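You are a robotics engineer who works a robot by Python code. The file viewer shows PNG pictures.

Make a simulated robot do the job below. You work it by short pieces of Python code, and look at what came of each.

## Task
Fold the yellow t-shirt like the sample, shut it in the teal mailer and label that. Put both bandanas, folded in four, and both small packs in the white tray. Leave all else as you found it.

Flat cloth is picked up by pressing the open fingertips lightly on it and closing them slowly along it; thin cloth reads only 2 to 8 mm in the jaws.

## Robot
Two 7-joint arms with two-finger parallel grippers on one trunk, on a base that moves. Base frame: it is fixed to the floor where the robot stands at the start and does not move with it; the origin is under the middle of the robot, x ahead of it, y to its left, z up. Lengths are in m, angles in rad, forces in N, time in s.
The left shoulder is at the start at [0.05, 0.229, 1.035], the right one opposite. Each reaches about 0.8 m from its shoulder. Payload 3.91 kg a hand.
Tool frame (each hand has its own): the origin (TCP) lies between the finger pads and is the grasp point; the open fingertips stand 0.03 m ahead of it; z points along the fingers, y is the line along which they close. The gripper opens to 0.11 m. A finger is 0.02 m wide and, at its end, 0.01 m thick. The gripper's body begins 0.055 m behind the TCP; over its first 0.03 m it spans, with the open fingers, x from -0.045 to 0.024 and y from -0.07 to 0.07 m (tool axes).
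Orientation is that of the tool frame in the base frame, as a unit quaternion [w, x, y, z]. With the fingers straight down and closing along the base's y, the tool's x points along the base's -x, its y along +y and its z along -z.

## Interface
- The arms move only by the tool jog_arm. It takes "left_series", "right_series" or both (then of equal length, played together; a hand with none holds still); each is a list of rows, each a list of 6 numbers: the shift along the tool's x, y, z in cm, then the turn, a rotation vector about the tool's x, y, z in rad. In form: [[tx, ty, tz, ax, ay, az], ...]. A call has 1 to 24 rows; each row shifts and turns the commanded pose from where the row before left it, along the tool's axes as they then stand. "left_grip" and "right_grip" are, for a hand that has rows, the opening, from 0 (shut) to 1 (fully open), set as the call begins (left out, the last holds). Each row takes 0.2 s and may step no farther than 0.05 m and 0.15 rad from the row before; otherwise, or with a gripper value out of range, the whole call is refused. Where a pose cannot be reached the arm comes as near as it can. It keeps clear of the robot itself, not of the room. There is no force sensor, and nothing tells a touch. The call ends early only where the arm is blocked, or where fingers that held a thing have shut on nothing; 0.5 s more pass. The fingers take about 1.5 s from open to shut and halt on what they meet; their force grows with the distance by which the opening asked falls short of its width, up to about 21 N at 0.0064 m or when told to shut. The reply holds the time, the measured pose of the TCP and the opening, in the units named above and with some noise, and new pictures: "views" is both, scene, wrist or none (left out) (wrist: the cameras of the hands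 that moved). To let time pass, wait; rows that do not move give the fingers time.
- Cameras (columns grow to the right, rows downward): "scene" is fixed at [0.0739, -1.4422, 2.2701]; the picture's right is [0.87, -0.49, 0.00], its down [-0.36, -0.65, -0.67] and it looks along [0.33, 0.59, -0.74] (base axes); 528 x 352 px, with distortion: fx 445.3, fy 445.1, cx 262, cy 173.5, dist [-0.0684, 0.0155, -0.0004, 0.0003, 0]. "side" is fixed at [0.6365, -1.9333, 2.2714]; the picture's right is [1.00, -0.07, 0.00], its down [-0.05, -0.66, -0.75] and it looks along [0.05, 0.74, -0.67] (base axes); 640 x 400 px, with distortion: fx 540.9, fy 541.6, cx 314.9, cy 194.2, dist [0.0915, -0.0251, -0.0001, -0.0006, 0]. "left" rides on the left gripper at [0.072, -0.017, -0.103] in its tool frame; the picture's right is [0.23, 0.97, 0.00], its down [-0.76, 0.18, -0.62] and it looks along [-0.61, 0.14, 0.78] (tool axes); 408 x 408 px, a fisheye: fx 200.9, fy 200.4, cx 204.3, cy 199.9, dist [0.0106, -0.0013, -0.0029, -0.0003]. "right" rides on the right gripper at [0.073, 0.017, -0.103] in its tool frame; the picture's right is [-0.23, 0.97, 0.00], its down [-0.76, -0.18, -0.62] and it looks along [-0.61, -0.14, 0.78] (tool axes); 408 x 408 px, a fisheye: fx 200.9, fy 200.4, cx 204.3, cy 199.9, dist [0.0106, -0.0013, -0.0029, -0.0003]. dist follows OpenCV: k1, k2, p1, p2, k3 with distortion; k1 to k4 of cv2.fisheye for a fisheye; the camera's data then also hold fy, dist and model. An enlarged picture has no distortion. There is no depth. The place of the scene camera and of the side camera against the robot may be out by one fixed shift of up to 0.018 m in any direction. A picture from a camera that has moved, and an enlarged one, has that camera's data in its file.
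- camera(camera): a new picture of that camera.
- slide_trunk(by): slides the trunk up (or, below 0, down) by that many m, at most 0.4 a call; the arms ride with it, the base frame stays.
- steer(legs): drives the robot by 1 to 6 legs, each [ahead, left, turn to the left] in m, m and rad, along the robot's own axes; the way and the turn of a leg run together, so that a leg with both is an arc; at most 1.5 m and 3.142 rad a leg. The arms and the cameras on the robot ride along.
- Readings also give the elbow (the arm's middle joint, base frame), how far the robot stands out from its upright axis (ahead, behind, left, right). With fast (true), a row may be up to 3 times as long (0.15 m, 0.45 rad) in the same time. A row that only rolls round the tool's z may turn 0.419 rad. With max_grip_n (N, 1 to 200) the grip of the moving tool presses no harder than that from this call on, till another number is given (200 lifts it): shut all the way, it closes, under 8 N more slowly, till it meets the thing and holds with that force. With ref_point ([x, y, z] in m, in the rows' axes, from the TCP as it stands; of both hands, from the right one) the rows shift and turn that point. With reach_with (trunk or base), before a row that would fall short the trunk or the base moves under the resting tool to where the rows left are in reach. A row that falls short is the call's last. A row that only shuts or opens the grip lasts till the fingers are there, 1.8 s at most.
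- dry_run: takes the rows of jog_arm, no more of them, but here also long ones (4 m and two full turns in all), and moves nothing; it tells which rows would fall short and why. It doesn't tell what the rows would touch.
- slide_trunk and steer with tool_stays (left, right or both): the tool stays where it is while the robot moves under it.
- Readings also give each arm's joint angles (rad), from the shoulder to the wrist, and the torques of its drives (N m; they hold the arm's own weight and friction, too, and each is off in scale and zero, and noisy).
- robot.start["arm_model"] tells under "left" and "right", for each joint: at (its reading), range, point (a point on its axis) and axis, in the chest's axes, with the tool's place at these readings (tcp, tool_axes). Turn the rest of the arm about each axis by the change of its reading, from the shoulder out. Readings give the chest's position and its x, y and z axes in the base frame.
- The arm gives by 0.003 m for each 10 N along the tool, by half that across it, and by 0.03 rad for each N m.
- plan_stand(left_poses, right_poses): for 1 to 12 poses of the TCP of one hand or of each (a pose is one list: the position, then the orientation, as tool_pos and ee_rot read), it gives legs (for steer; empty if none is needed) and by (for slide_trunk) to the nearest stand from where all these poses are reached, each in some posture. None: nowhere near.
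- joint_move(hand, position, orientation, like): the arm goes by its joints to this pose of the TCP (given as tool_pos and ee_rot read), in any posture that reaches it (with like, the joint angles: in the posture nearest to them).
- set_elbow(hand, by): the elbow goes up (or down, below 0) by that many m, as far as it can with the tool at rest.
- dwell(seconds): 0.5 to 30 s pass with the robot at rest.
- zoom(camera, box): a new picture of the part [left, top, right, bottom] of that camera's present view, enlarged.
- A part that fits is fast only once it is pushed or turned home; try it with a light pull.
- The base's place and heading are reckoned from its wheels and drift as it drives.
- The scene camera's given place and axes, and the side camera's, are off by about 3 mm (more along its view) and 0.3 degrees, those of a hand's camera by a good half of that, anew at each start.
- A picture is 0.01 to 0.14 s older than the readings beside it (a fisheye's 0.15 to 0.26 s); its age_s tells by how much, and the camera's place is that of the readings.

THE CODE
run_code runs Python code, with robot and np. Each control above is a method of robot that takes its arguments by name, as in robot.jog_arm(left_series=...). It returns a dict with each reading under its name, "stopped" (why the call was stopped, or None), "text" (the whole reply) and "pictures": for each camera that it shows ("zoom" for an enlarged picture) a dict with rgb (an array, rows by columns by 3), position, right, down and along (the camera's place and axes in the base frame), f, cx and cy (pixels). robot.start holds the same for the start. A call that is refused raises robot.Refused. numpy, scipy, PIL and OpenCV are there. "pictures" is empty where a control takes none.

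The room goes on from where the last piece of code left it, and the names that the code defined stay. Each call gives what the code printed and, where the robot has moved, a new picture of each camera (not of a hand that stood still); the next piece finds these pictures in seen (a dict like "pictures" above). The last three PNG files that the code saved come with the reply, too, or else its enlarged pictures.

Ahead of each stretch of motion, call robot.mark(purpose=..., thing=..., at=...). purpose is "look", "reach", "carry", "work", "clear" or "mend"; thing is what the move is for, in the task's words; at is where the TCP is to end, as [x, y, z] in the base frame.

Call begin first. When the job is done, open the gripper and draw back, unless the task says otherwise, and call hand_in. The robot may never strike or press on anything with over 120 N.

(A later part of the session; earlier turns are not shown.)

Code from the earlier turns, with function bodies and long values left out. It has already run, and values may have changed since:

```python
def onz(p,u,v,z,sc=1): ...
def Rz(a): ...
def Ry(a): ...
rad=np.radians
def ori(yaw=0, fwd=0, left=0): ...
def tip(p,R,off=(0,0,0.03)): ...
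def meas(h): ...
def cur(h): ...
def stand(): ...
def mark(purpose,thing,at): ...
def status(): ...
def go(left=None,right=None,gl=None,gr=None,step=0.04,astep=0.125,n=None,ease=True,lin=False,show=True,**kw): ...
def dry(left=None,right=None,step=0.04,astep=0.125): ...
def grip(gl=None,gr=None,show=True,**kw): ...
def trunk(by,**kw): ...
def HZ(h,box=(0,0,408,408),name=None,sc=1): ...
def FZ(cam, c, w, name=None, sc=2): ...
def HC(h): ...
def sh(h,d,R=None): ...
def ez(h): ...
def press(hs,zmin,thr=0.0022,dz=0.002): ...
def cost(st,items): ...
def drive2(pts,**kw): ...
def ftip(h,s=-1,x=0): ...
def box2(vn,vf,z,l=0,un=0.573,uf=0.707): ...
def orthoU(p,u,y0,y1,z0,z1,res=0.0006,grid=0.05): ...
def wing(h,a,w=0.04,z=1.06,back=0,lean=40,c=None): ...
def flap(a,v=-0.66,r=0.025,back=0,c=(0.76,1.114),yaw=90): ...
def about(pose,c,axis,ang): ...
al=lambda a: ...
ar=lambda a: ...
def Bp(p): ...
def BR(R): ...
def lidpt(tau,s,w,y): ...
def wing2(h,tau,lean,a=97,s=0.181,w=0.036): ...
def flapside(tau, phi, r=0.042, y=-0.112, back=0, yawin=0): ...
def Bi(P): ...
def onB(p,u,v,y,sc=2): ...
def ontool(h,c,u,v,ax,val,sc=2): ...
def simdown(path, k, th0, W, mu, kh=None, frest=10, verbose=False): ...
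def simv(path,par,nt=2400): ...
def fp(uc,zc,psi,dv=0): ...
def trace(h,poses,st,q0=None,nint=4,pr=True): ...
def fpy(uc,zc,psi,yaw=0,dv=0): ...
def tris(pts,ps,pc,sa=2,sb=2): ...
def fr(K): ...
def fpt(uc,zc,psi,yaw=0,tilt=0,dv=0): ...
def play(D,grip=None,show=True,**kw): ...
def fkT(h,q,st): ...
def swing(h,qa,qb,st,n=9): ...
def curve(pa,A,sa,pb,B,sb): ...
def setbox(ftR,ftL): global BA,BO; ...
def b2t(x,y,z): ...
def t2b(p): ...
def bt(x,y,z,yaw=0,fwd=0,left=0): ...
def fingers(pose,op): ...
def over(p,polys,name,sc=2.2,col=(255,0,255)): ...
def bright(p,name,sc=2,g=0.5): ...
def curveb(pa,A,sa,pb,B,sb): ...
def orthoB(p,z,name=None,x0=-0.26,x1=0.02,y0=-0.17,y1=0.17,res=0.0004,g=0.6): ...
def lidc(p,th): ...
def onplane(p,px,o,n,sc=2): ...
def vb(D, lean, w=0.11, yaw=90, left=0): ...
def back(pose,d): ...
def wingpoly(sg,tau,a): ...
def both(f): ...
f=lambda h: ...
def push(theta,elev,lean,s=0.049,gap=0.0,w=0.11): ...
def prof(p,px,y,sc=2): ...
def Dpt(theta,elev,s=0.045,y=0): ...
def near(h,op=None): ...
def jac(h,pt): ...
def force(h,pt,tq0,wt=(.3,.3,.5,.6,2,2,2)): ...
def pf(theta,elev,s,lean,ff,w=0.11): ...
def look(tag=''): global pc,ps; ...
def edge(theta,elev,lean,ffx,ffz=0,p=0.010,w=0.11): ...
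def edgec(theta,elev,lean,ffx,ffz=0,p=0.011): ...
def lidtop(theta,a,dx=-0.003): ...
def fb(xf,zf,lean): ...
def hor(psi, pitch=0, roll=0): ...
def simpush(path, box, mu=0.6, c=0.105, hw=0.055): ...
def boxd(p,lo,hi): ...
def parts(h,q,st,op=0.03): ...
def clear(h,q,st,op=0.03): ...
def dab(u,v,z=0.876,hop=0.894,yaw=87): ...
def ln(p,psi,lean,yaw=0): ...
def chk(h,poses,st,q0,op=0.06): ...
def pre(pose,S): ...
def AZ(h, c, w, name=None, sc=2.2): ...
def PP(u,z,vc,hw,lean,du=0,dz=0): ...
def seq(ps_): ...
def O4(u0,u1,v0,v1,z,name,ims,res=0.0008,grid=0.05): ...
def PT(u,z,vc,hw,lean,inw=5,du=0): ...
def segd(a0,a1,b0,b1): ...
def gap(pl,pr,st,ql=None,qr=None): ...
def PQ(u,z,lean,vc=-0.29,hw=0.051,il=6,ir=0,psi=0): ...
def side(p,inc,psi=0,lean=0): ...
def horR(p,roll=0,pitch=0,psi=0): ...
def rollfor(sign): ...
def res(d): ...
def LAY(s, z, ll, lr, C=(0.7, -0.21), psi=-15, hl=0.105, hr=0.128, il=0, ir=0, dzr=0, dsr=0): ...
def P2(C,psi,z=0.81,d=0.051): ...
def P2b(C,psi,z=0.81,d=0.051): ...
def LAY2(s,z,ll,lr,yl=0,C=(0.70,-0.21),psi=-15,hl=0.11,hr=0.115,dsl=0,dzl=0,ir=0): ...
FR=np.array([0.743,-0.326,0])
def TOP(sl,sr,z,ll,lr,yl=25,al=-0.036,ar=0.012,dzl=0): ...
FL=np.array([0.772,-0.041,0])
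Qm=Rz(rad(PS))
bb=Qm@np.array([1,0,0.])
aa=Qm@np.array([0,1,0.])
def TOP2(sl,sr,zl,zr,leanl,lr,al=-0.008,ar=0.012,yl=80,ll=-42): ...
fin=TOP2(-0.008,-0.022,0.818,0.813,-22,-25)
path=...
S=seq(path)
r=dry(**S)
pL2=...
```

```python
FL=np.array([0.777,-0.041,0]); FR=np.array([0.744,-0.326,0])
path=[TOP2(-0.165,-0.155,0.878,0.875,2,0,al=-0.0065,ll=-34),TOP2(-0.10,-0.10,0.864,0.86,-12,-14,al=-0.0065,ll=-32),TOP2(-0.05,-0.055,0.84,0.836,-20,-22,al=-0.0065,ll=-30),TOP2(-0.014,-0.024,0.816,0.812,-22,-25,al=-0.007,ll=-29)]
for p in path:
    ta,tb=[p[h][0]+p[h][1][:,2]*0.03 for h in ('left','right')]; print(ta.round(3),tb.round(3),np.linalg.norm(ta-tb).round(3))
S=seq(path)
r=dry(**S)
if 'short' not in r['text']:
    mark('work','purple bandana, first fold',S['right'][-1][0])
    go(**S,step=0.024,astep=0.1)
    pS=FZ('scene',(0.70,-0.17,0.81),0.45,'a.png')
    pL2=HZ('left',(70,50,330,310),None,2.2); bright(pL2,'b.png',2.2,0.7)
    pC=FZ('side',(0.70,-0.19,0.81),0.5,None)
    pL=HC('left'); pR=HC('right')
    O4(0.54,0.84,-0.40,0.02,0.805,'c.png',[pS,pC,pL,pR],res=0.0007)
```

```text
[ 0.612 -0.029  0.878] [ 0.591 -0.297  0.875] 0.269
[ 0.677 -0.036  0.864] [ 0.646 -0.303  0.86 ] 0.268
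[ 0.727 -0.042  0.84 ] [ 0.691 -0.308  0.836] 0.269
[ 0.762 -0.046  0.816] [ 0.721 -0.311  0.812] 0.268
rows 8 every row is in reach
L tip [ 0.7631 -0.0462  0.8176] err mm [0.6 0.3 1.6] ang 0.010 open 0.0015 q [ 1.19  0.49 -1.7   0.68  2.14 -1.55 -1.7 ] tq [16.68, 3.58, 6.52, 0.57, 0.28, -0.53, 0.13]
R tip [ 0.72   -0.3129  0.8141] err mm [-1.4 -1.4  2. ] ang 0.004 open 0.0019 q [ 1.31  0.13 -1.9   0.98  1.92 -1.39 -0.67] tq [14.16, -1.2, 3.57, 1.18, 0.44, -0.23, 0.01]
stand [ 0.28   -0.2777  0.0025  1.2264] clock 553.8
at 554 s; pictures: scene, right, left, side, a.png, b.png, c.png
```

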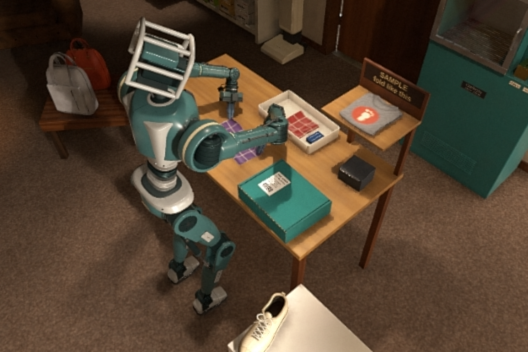

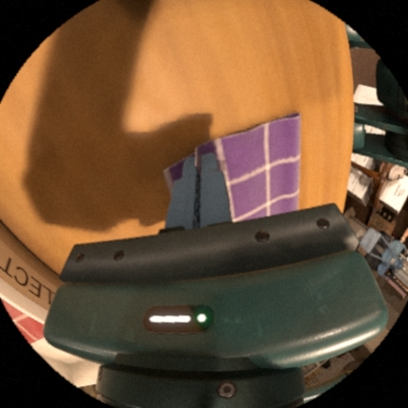

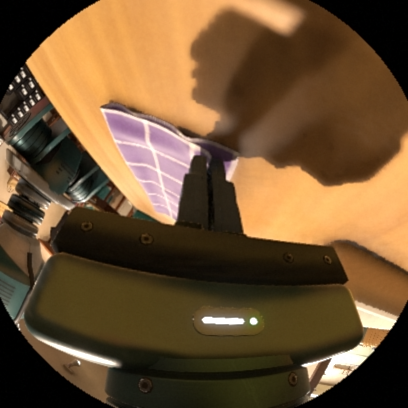

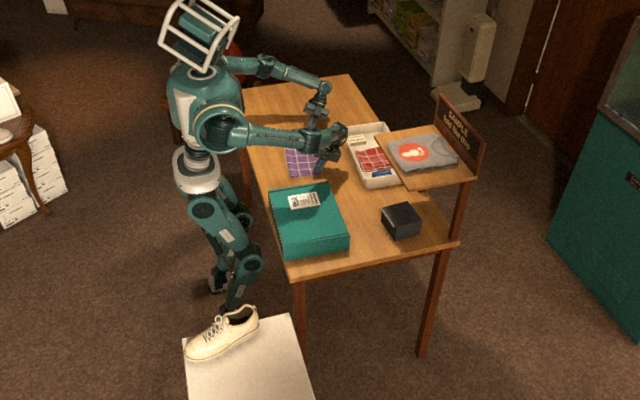

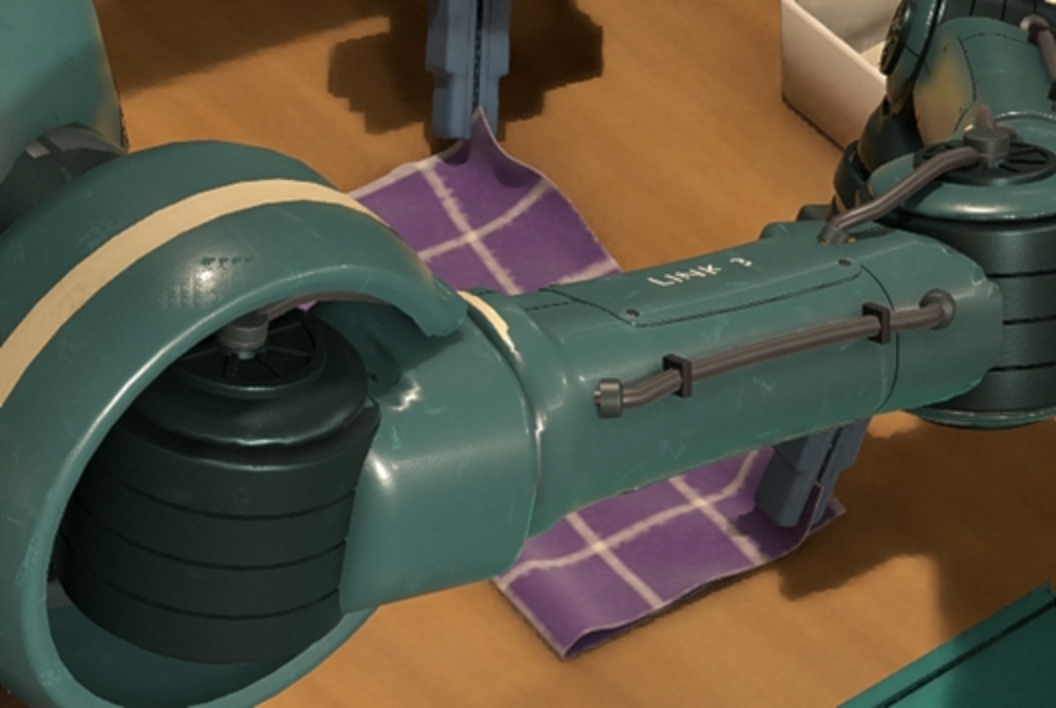

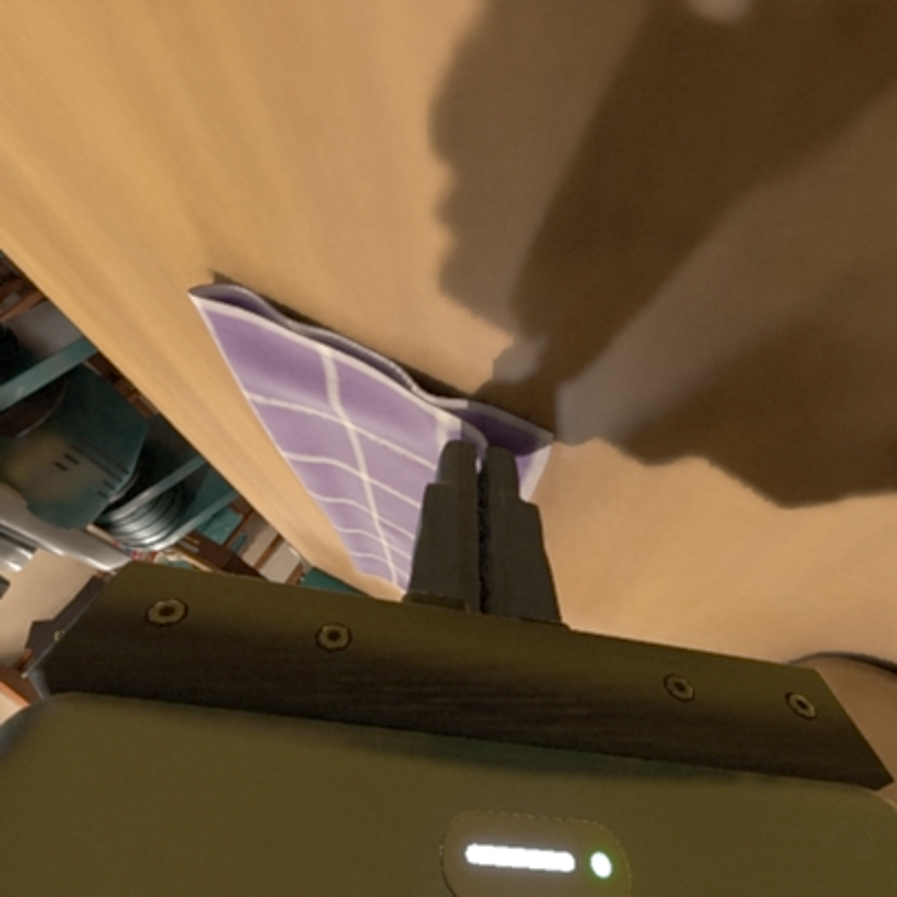

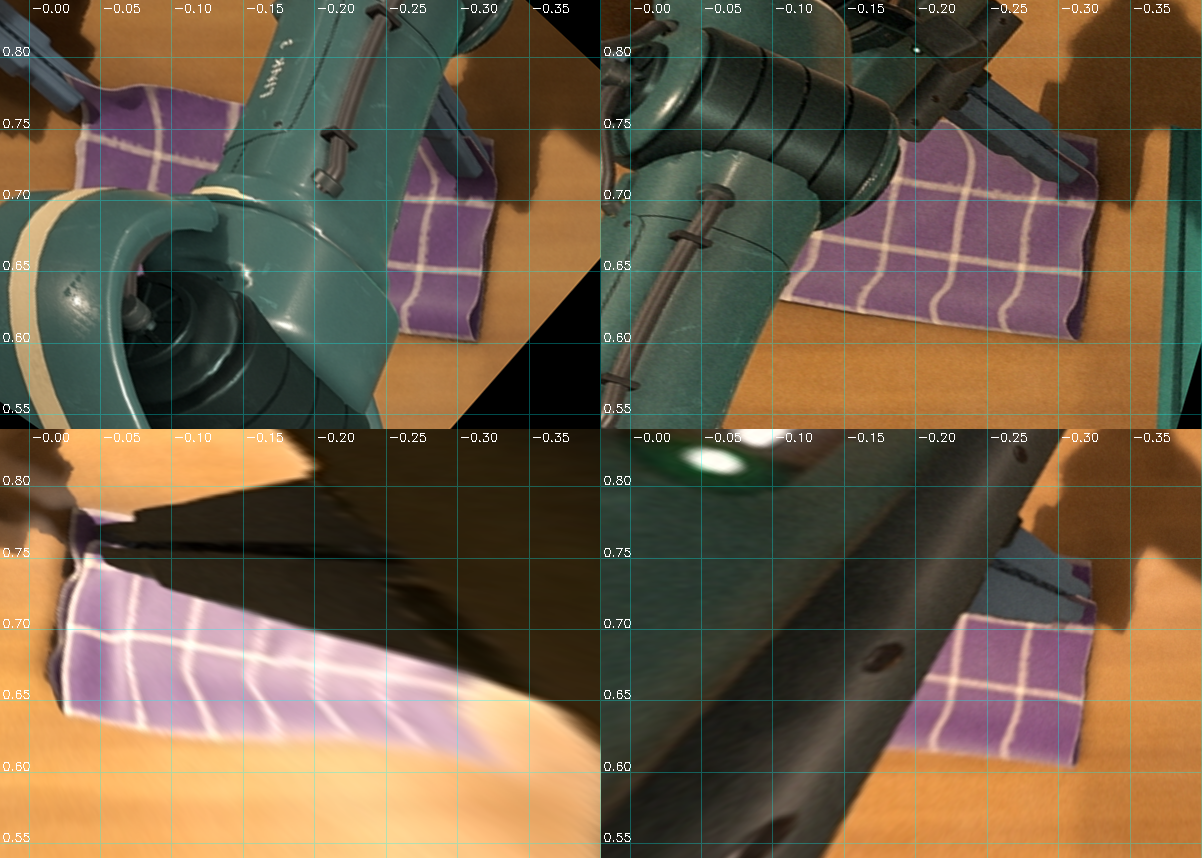

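```python
def back(h,d,dz=0):
    p,R=cur(h); return (p-R[:,2]*d+np.array([0,0,dz]),R)
Wl=[back('left',0.03),back('left',0.05,0.03)]; Wr=[back('right',0.03),back('right',0.045,0.03)]
print(trace('left',Wl,stand())[0],trace('right',Wr,stand())[0])
r=dry(left=Wl,right=Wr)
if 'short' not in r['text']:
    mark('clear','purple bandana',Wr[-1][0])
    grip(0.02,0.02,show=False)
    go(left=Wl,right=Wr,step=0.02)
    pS=FZ('scene',(0.70,-0.17,0.81),0.45,'a.png')
    pC=FZ('side',(0.70,-0.19,0.81),0.5,'b.png')
    pL=HC('left'); pR=HC('right')
    O4(0.54,0.84,-0.40,0.02,0.805,'c.png',[pS,pC,pL,pR],res=0.0007)
```

```text
[ 0.776 -0.034  0.839] [ 1.23  0.45 -1.7   0.55  2.14 -1.64 -1.74] 0.0000 elb [0.6  0.07 1.13]
    [ 0.785 -0.025  0.885] [ 1.31  0.5  -1.7   0.62  2.15 -1.7  -1.69] 0.0000 elb [0.6  0.08 1.15]
    [ 0.734 -0.313  0.839] [ 1.35  0.11 -1.88  0.95  1.94 -1.44 -0.69] 0.0000 elb [ 0.63 -0.52  1.15]
    [ 0.74  -0.314  0.883] [ 1.43  0.14 -1.85  1.01  1.97 -1.5  -0.65] 0.0000 elb [ 0.64 -0.53  1.18]
7.023731359758047e-06 2.424838552130708e-06
rows 2 every row is in reach
L tip [ 0.7854 -0.0238  0.8867] err mm [0.3 1.  1.8] ang 0.005 open 0.0195 q [ 1.33  0.52 -1.74  0.66  2.18 -1.68 -1.68] tq [17.17, 1.59, 6.43, -0.35, 0.38, -0.79, 0.02]
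R tip [ 0.7397 -0.3148  0.8849] err mm [-0.6 -1.3  2.1] ang 0.003 open 0.0198 q [ 1.44  0.16 -1.85  1.03  1.98 -1.5  -0.64] tq [14.6, -1.66, 4.01, 0.51, 0.36, -0.38, -0.01]
stand [ 0.28   -0.2777  0.0025  1.2267] clock 556.2
at 556 s; pictures: scene, right, left, side, a.png, b.png, c.png
```

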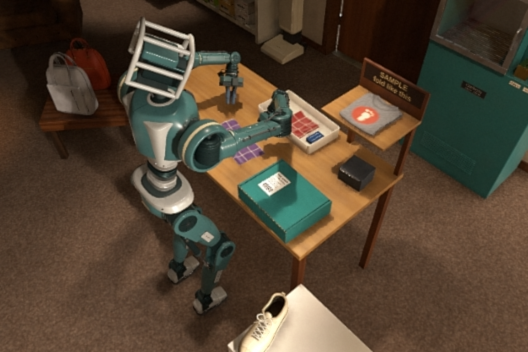

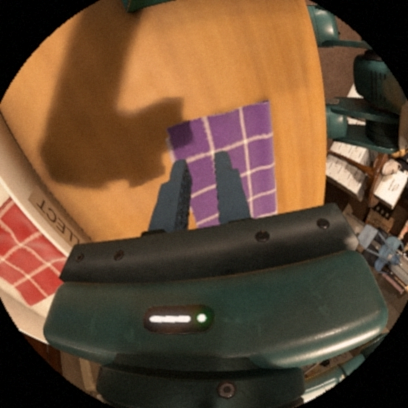

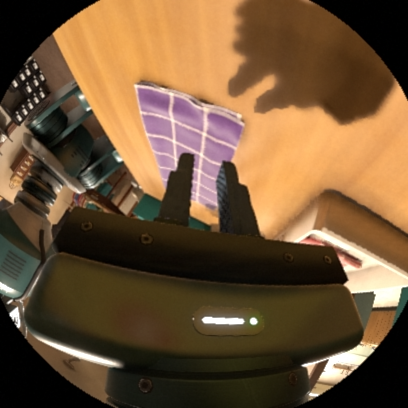

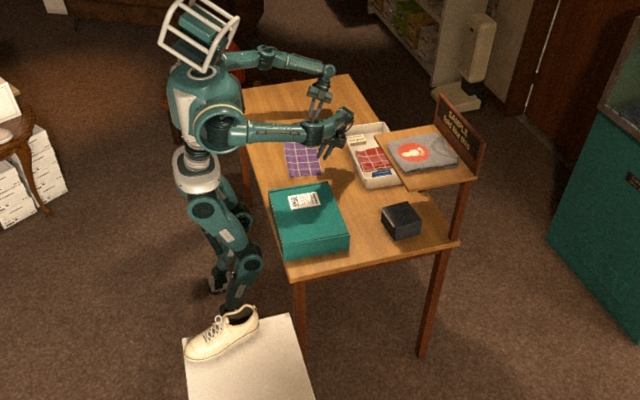

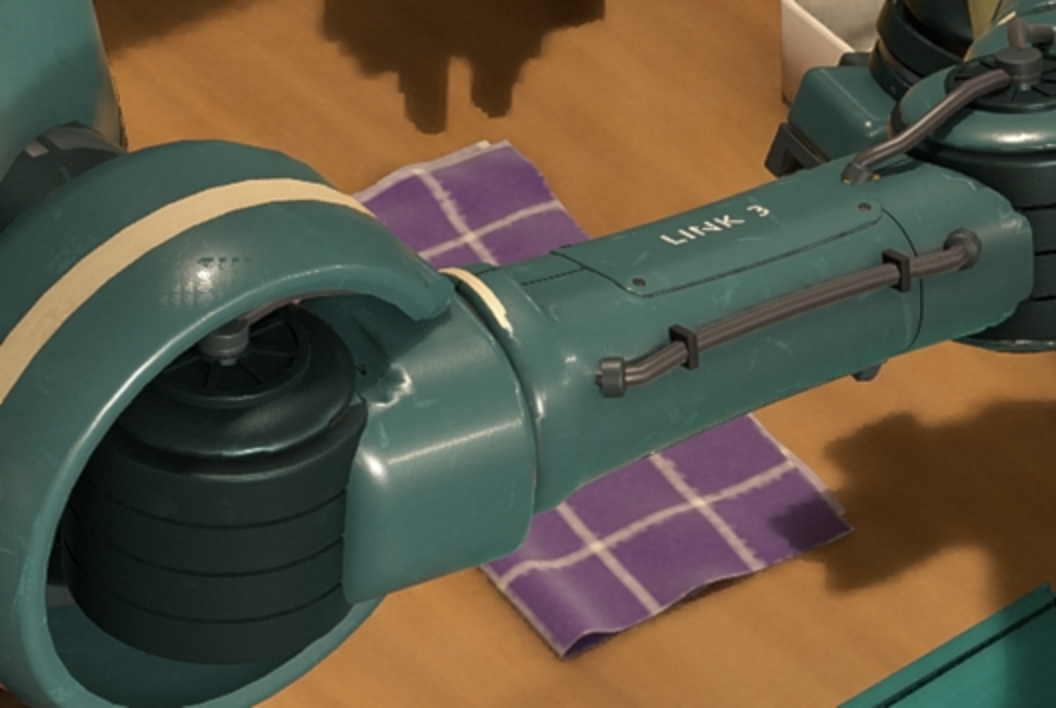

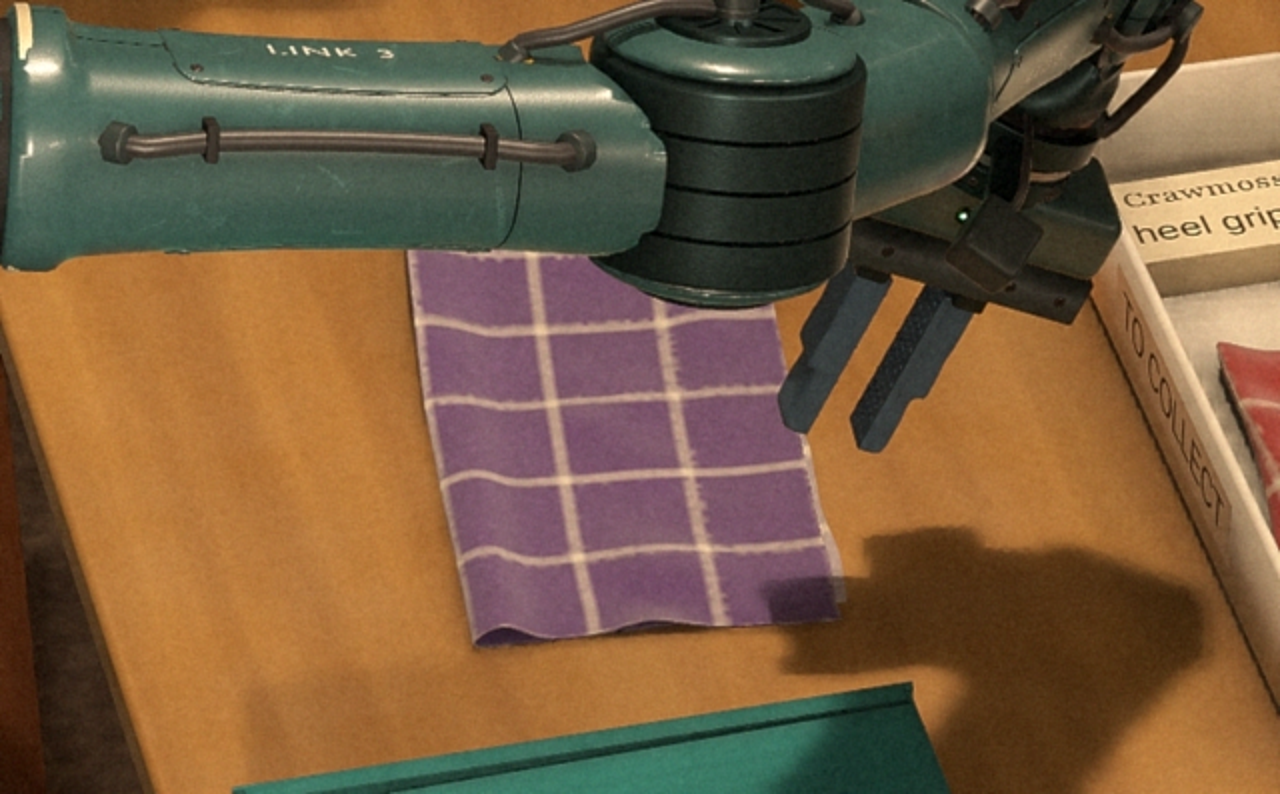

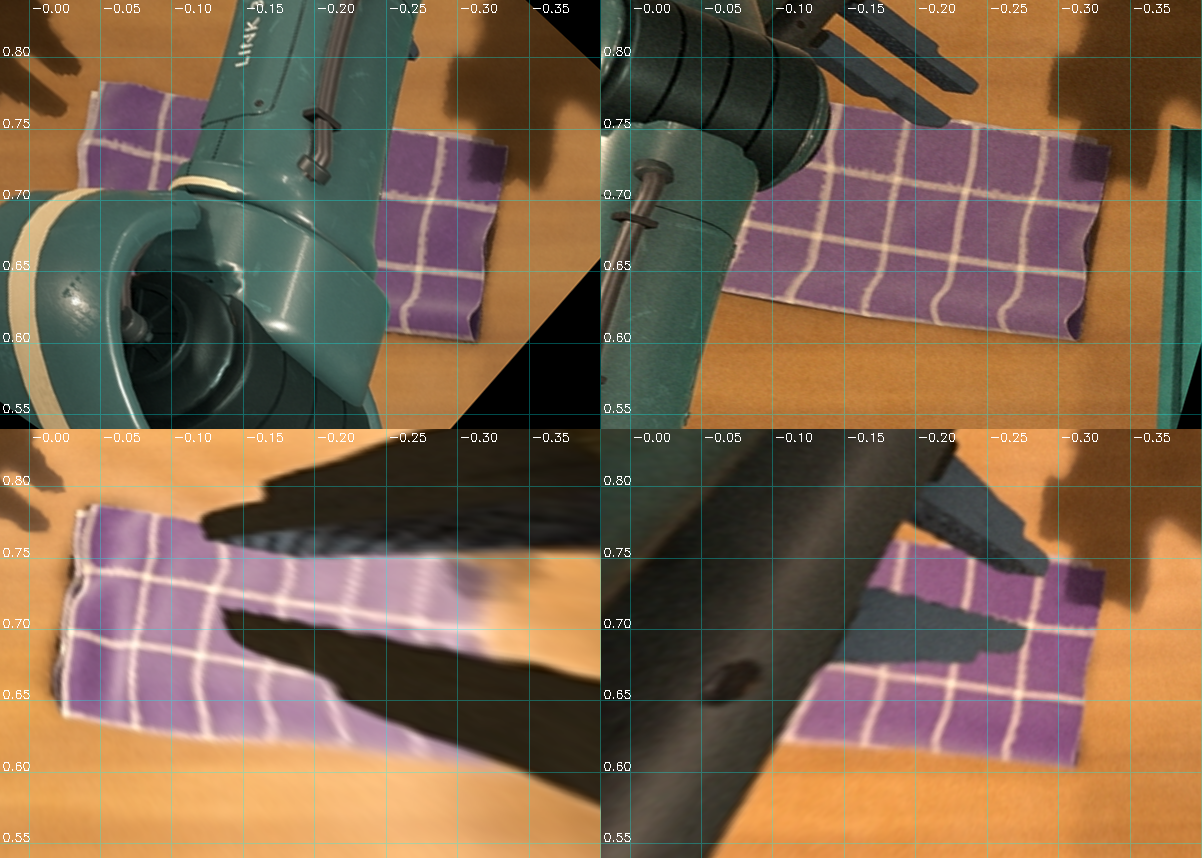

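```python
C2=(0.690,-0.1795); PS2=-7.6
a,b=P2b(C2,PS2,z=0.975)
Wl=[ln((0.70,-0.05,0.94),0,0,-55),ln((0.645,-0.125,0.97),PS2,4,-6),a]
Wr=[ln((0.745,-0.295,0.935),0,-10,130),ln((0.748,-0.235,0.97),PS2,-3,173),b]
ql=qr=None
for x,y in zip(Wl,Wr): ql,qr=gap(x,y,stand(),ql,qr)
s_=stand().copy(); s_[3]=1.09
gap(*P2b(C2,PS2,z=0.80),s_,ql,qr)
r=dry(left=Wl,right=Wr)
```

```text
ql [ 1.46  0.94 -1.65  1.95  1.45 -1.44  0.05] 0.0001 qr [ 1.57  0.2  -1.81  1.33  1.78 -1.41 -1.18] 0.0000 fore-fore 0.259 Lneck-Rfore 0.259 Rneck-Lfore 0.259
ql [ 1.46  0.83 -1.59  2.2   1.39 -1.52  1.14] 0.0000 qr [ 1.62  0.07 -1.76  1.31  1.72 -1.41 -1.67] 0.0000 fore-fore 0.172 Lneck-Rfore 0.172 Rneck-Lfore 0.172
ql [ 1.46  0.66 -1.57  2.17  1.39 -1.55  1.37] 0.0000 qr [ 1.61 -0.08 -1.74  1.18  1.73 -1.44 -1.77] 0.0000 fore-fore 0.125 Lneck-Rfore 0.125 Rneck-Lfore 0.129
ql [ 1.39  0.66 -1.63  2.15  1.29 -1.49  1.37] 0.0000 qr [ 1.55 -0.09 -1.78  1.15  1.69 -1.38 -1.78] 0.0000 fore-fore 0.124 Lneck-Rfore 0.124 Rneck-Lfore 0.129
rows 17 every row is in reach
at 556 s; pictures: scene, side
```

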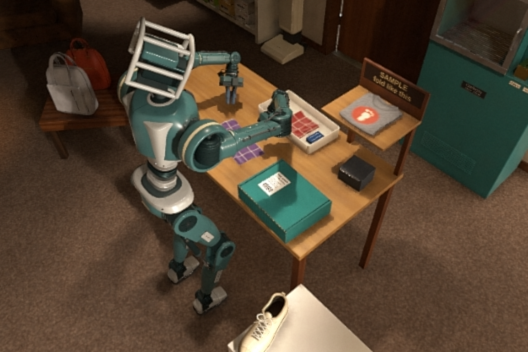

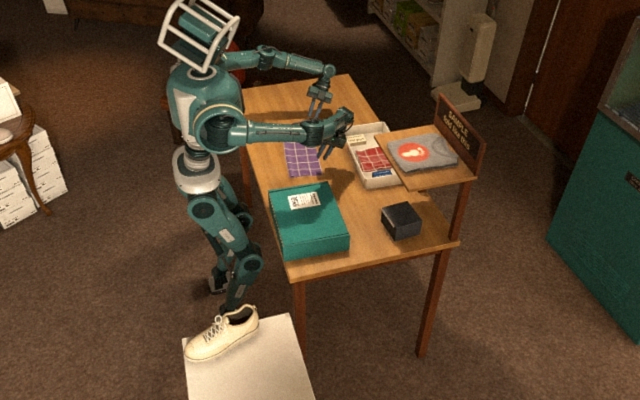

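```python
mark('reach','purple bandana, middle line',P2b(C2,PS2,z=0.80)[1][0])
go(left=Wl,right=Wr,gl=0.09,gr=0.09,step=0.035,astep=0.13)
trunk(-0.135)
status()
pL=HC('left'); pR=HC('right')
O4(0.58,0.82,-0.36,0.0,0.805,'c.png',[pL,pR],res=0.0006)
```

```text
L tip [ 0.6397 -0.1717  0.9767] err mm [-0.   1.   1.7] ang 0.009 open 0.0896 q [ 1.74  0.63 -1.86  2.18  1.5  -1.33  1.42] tq [11.37, -0.6, 7.64, 0.16, -0.13, 0.02, -0.01]
R tip [ 0.74   -0.1861  0.9769] err mm [-0.5  0.3  1.9] ang 0.007 open 0.0899 q [ 1.62 -0.07 -1.74  1.19  1.73 -1.45 -1.76] tq [13.63, -0.32, 4.47, 0.61, 0.03, -0.11, 0.08]
stand [ 0.28   -0.2777  0.0025  1.2254] clock 559.8
L tip [ 0.6394 -0.1719  0.8418] err mm [0. 0. 0.] ang 0.000 open 0.0896 q [ 1.75  0.63 -1.87  2.18  1.5  -1.32  1.41] tq [11.28, -0.42, 7.91, -0.19, -0.09, 0.08, 0.06]
R tip [ 0.7401 -0.1875  0.8424] err mm [0. 0. 0.] ang 0.000 open 0.0899 q [ 1.62 -0.07 -1.74  1.19  1.73 -1.44 -1.76] tq [13.64, -0.98, 4.1, 0.16, 0.0, 0.06, 0.01]
stand [ 0.28   -0.2777  0.0025  1.091 ] clock 562.2
at 562 s; pictures: scene, right, left, side, c.png
```

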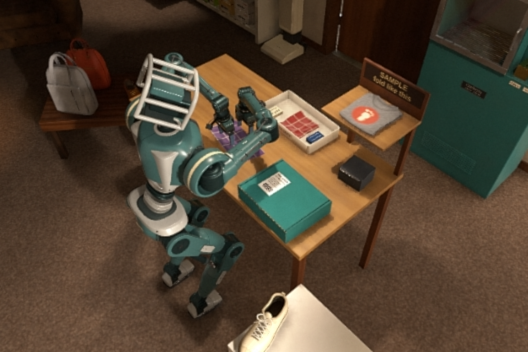

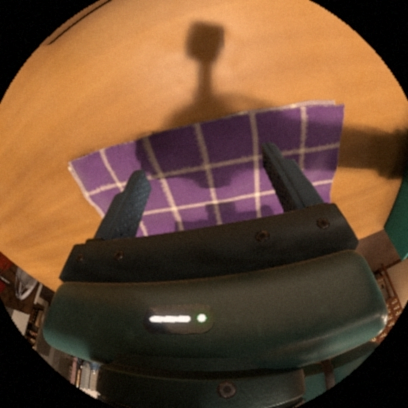

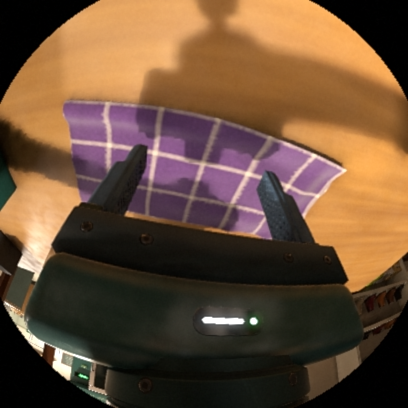

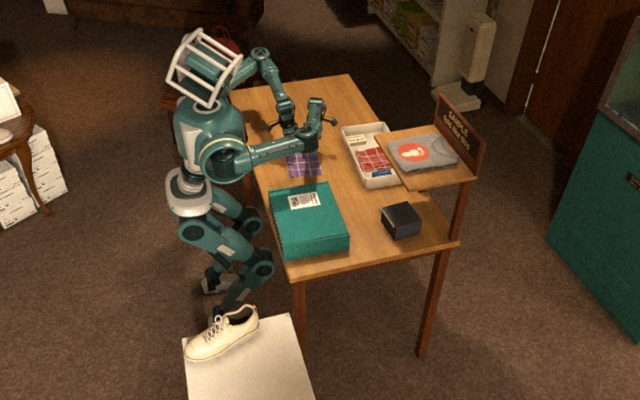

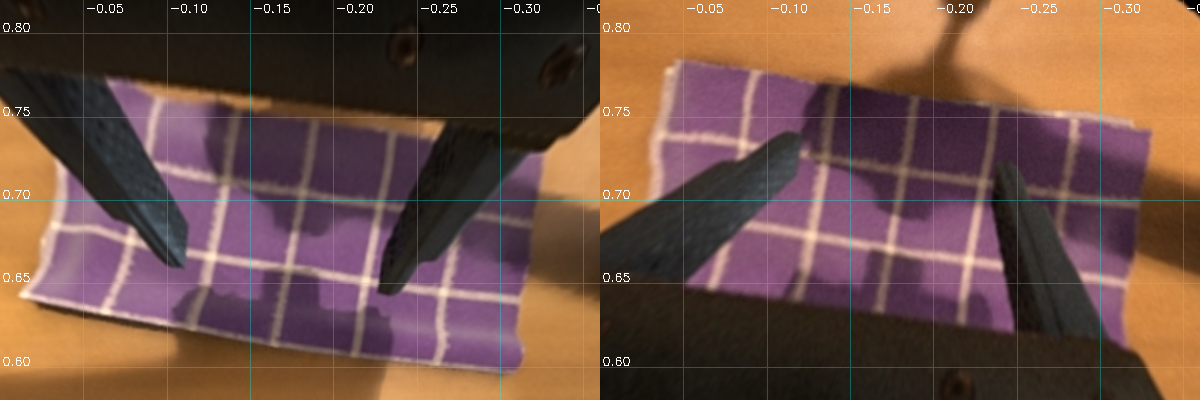

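```python
Q2=Rz(rad(PS2))
a=tip((0.635,-0.169,0.805),Q2@ori(0,4)); b=tip((0.742,-0.1845,0.806),Q2@ori(180,-3))
go(left=[a],right=[b],step=0.015)
print(ez('left'),ez('right'))
press(['left','right'],0.792,thr=0.0034)
status()
pL2=HZ('left',(60,60,360,360),None,2.2); bright(pL2,'a.png',2.2,0.7)
pR2=HZ('right',(50,60,350,360),None,2.2); bright(pR2,'b.png',2.2,0.7)
```

```text
L tip [ 0.6352 -0.1689  0.8043] err mm [ 0.2  0.  -0.7] ang 0.004 open 0.0896 q [ 1.67  0.62 -1.92  2.17  1.4  -1.28  1.44] tq [12.11, -0.05, 8.18, 0.85, -0.04, 0.04, 0.04]
R tip [ 0.7416 -0.1843  0.8053] err mm [-0.4  0.2 -0.7] ang 0.005 open 0.0899 q [ 1.55 -0.09 -1.77  1.16  1.68 -1.39 -1.78] tq [14.07, -1.32, 4.22, 0.75, -0.03, 0.05, 0.03]
stand [ 0.28   -0.2777  0.0025  1.091 ] clock 563.2
-0.0007269215077947422 -0.0006588860426371967
[('left', np.float64(0.803), np.float64(-0.4), [11.85, -0.53, 8.15, 0.81]), ('right', np.float64(0.804), np.float64(0.6), [12.95, -1.58, 3.48, 0.42])]
[('left', np.float64(0.801), np.float64(0.6), [10.73, 0.59, 7.2, 1.63]), ('right', np.float64(0.802), np.float64(2.3), [11.78, -1.3, 2.69, 0.27])]
[('left', np.float64(0.799), np.float64(2.3), [9.26, -0.3, 6.9, 0.9]), ('right', np.float64(0.8), np.float64(4.2), [9.73, -1.22, 1.67, 0.3])]
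[('left', np.float64(0.797), np.float64(3.9), [7.55, -0.2, 5.34, 0.04])]
L tip [ 0.635  -0.1698  0.8009] err mm [-0.  -0.6  3.9] ang 0.008 open 0.0893 q [ 1.66  0.63 -1.92  2.17  1.39 -1.26  1.43] tq [7.55, -0.2, 5.34, 0.04, -0.18, 0.2, -0.02]
R tip [ 0.7416 -0.1842  0.8042] err mm [-0.6  0.5  4.2] ang 0.010 open 0.0899 q [ 1.54 -0.09 -1.77  1.15  1.67 -1.4  -1.78] tq [9.93, -0.65, 1.82, 0.68, -0.06, 0.37, 0.01]
stand [ 0.28   -0.2777  0.0025  1.0913] clock 565.0
at 565 s; pictures: scene, right, left, side, a.png, b.png
```

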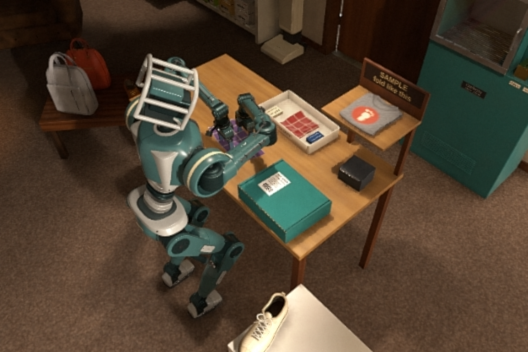

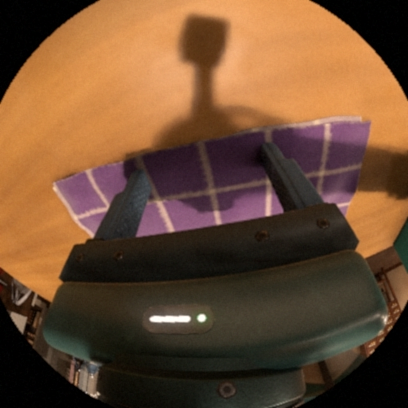

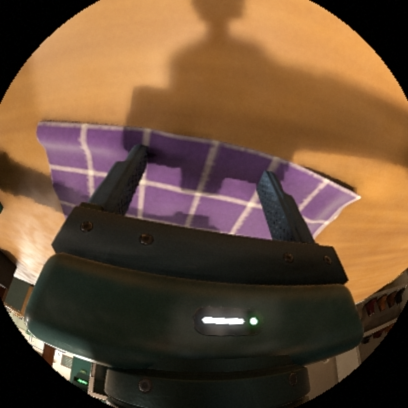

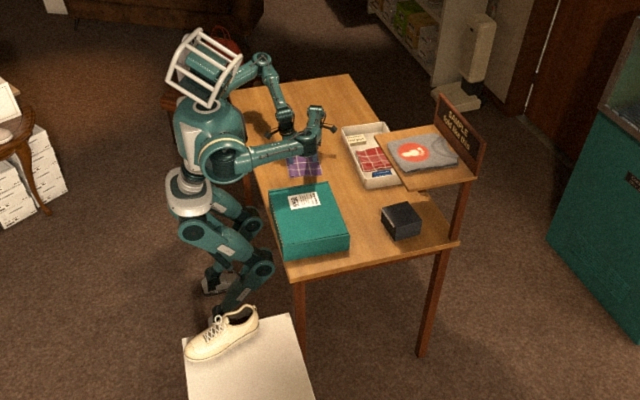

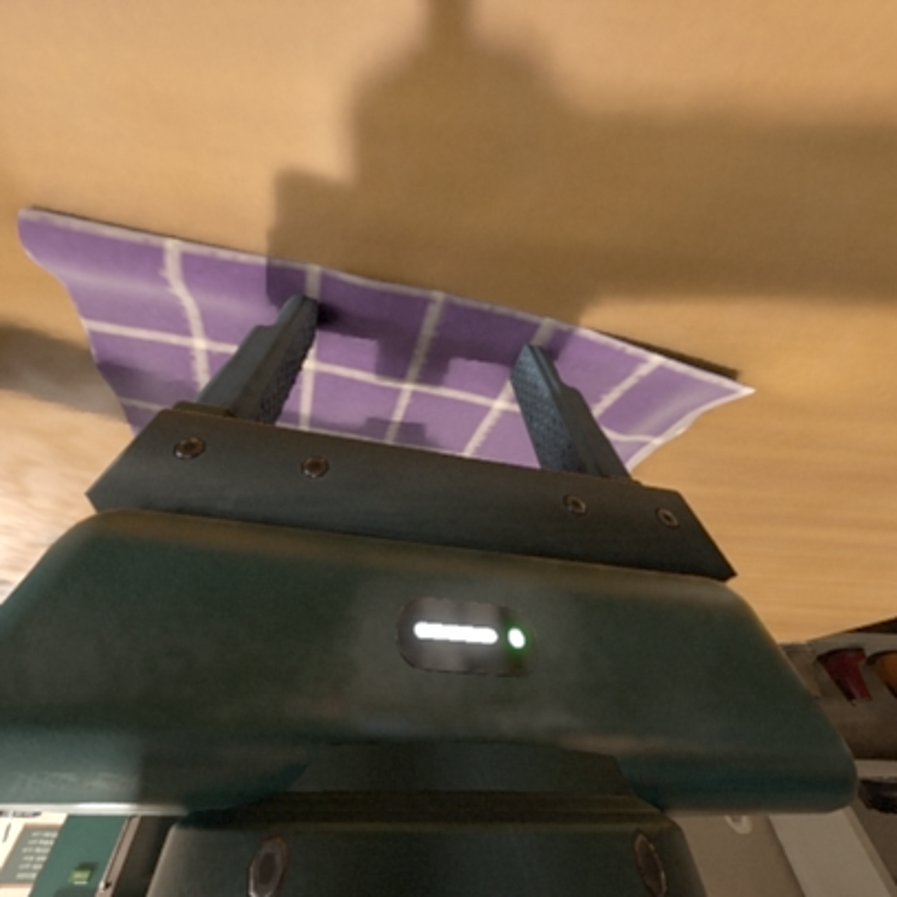

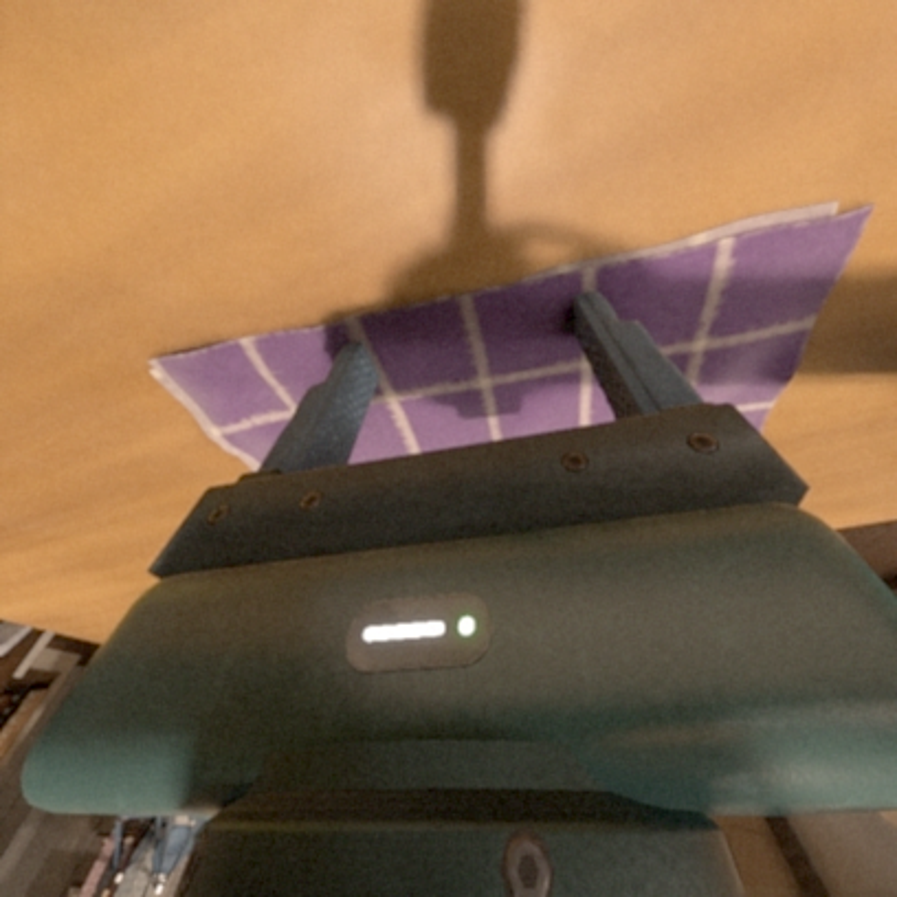

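```python
mark('work','purple bandana, second fold',cur('right')[0])
grip(0,0,max_grip_n=7.5)
pL2=HZ('left',(100,90,310,300),None,2.2); bright(pL2,'a.png',2.2,0.7)
pR2=HZ('right',(100,90,310,300),None,2.2); bright(pR2,'b.png',2.2,0.7)
pC=FZ('side',(0.69,-0.18,0.82),0.35,'c.png')
```

```text
L tip [ 0.6352 -0.1713  0.8011] err mm [ 0.3 -2.2  4.1] ang 0.007 open 0.0121 q [ 1.66  0.62 -1.93  2.16  1.4  -1.26  1.43] tq [8.67, 1.12, 3.99, 0.15, 0.02, -0.76, -0.01]
R tip [ 0.7416 -0.1848  0.8041] err mm [-0.5 -0.4  4.1] ang 0.005 open 0.0118 q [ 1.54 -0.08 -1.76  1.16  1.66 -1.39 -1.78] tq [10.01, -1.46, 2.0, 0.78, 0.09, 0.33, 0.01]
stand [ 0.28   -0.2777  0.0025  1.0928] clock 572.4
at 572 s; pictures: scene, right, left, side, a.png, b.png, c.png
```

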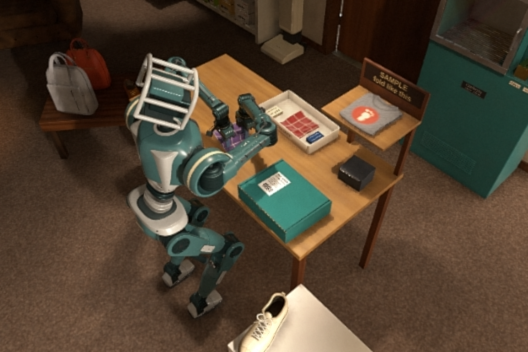

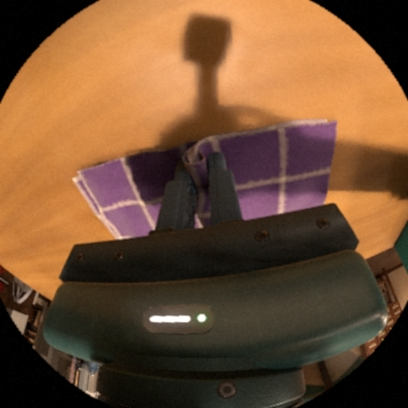

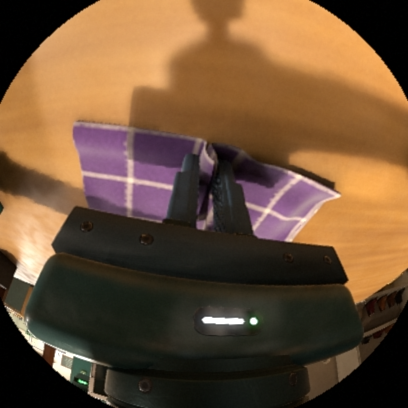

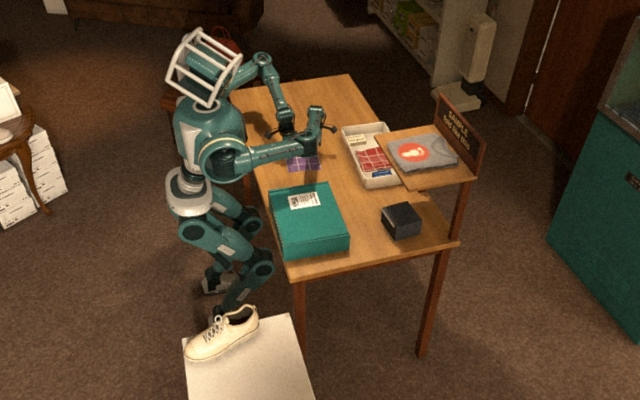

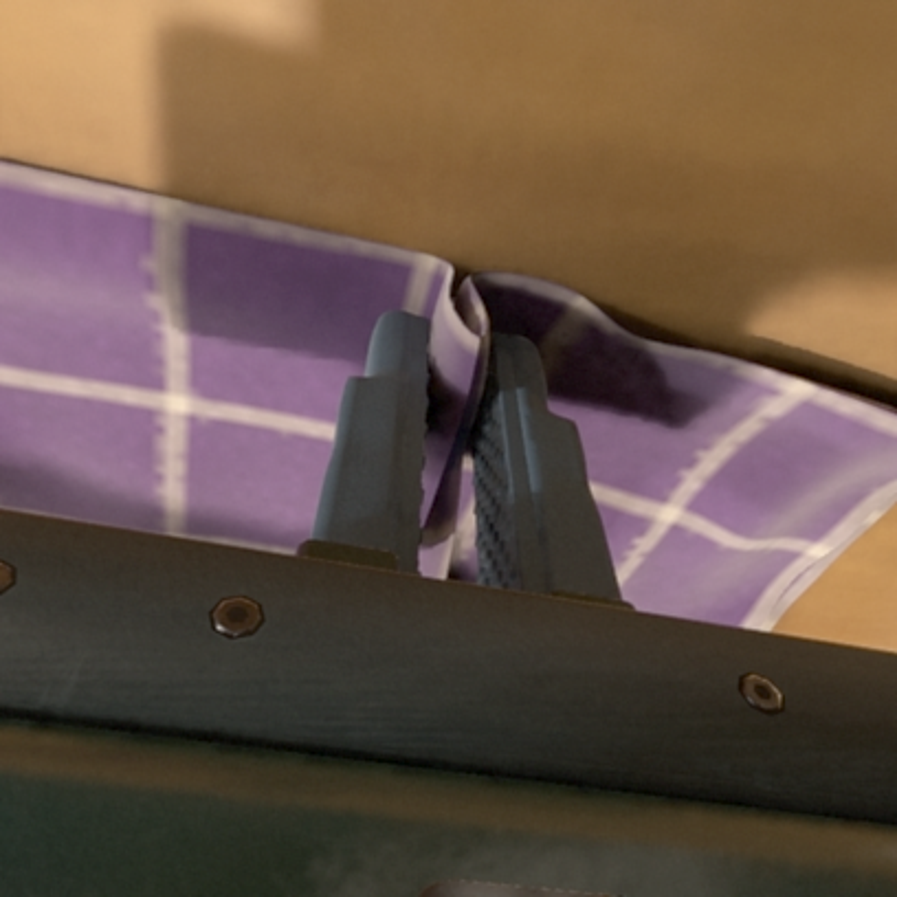

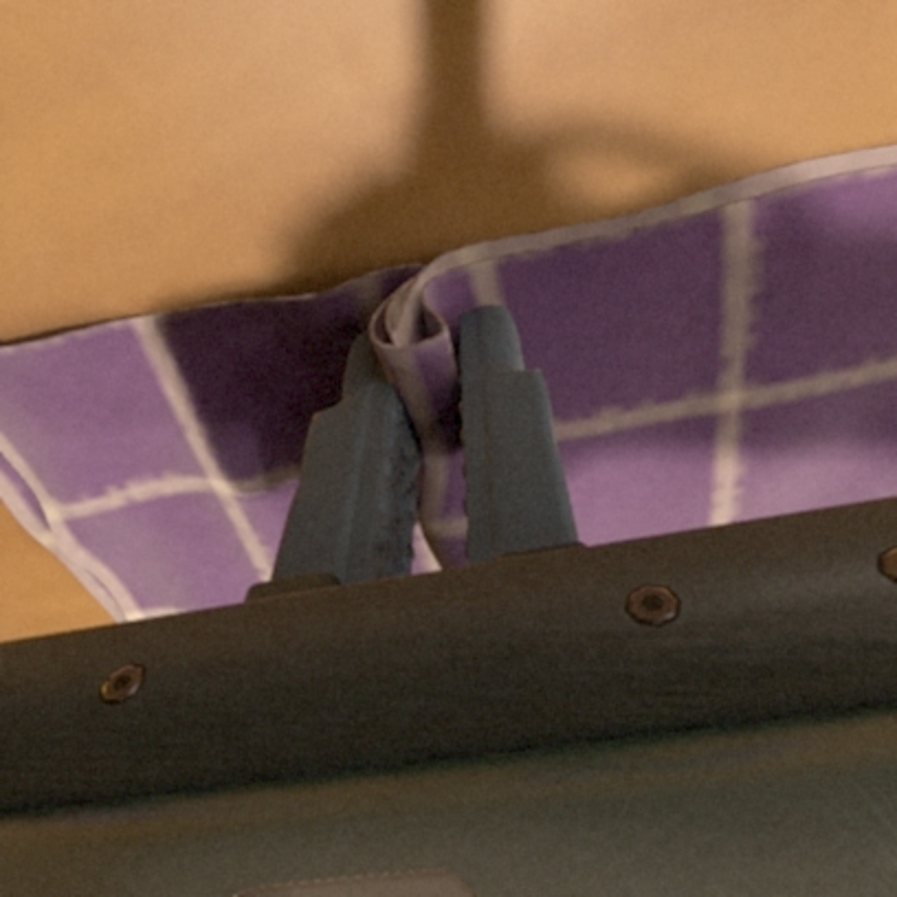

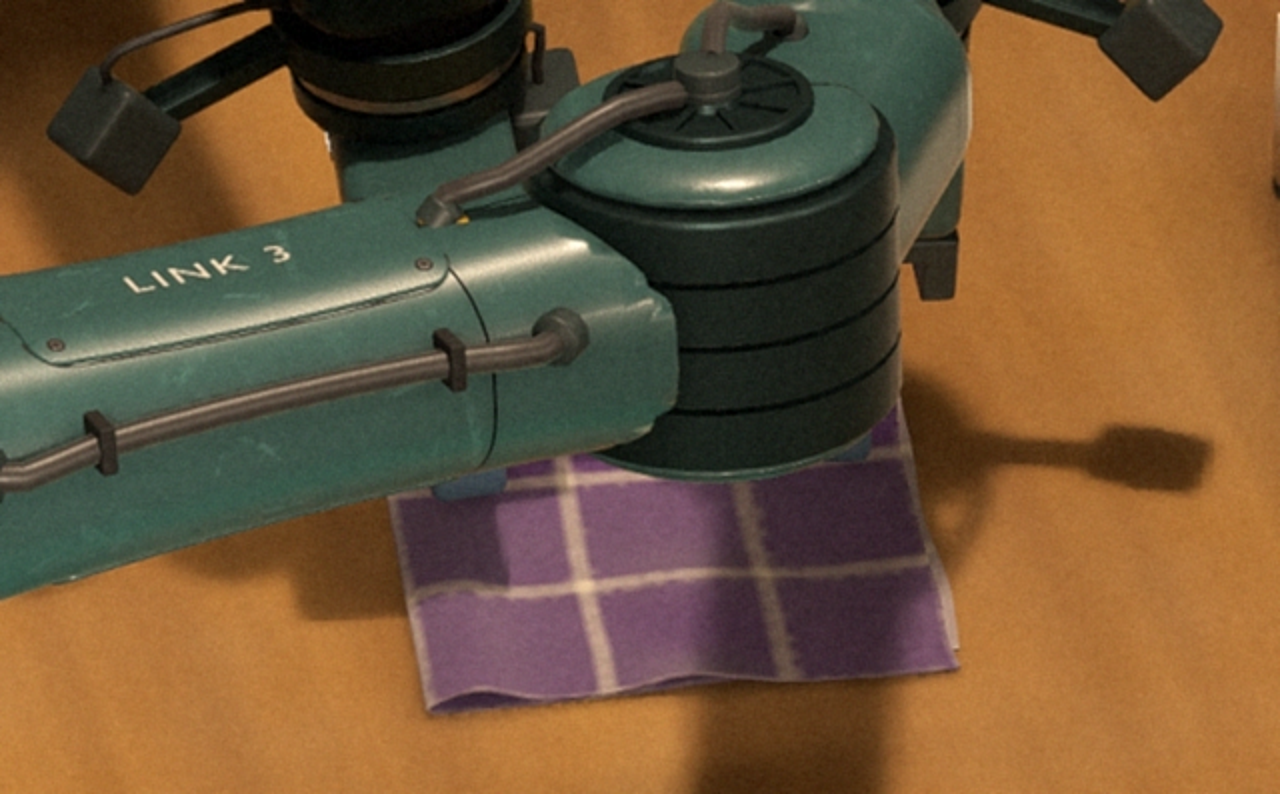

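```python
go(left=[sh('left',(0,0,0.004))],right=[sh('right',(0,0,0.004))],show=False)
grip(0,0,max_grip_n=200)
pL2=HZ('left',(130,110,280,260),None,2.2); bright(pL2,'a.png',2.2,0.6)
pR2=HZ('right',(130,110,280,260),None,2.2); bright(pR2,'b.png',2.2,0.6)
```

```text
L tip [ 0.6356 -0.1696  0.8017] err mm [ 0.5 -0.7  0.7] ang 0.008 open 0.0037 q [ 1.67  0.62 -1.93  2.17  1.38 -1.26  1.44] tq [10.11, 0.28, 6.69, 1.51, 0.42, -0.25, 0.07]
R tip [ 0.7405 -0.1838  0.8044] err mm [-1.6  0.6  0.4] ang 0.005 open 0.0062 q [ 1.54 -0.08 -1.76  1.16  1.66 -1.39 -1.77] tq [12.8, -0.91, 3.34, -0.15, -0.42, 0.26, 0.03]
stand [ 0.28   -0.2777  0.0025  1.0929] clock 574.1
at 574 s; pictures: scene, right, left, side, a.png, b.png
```

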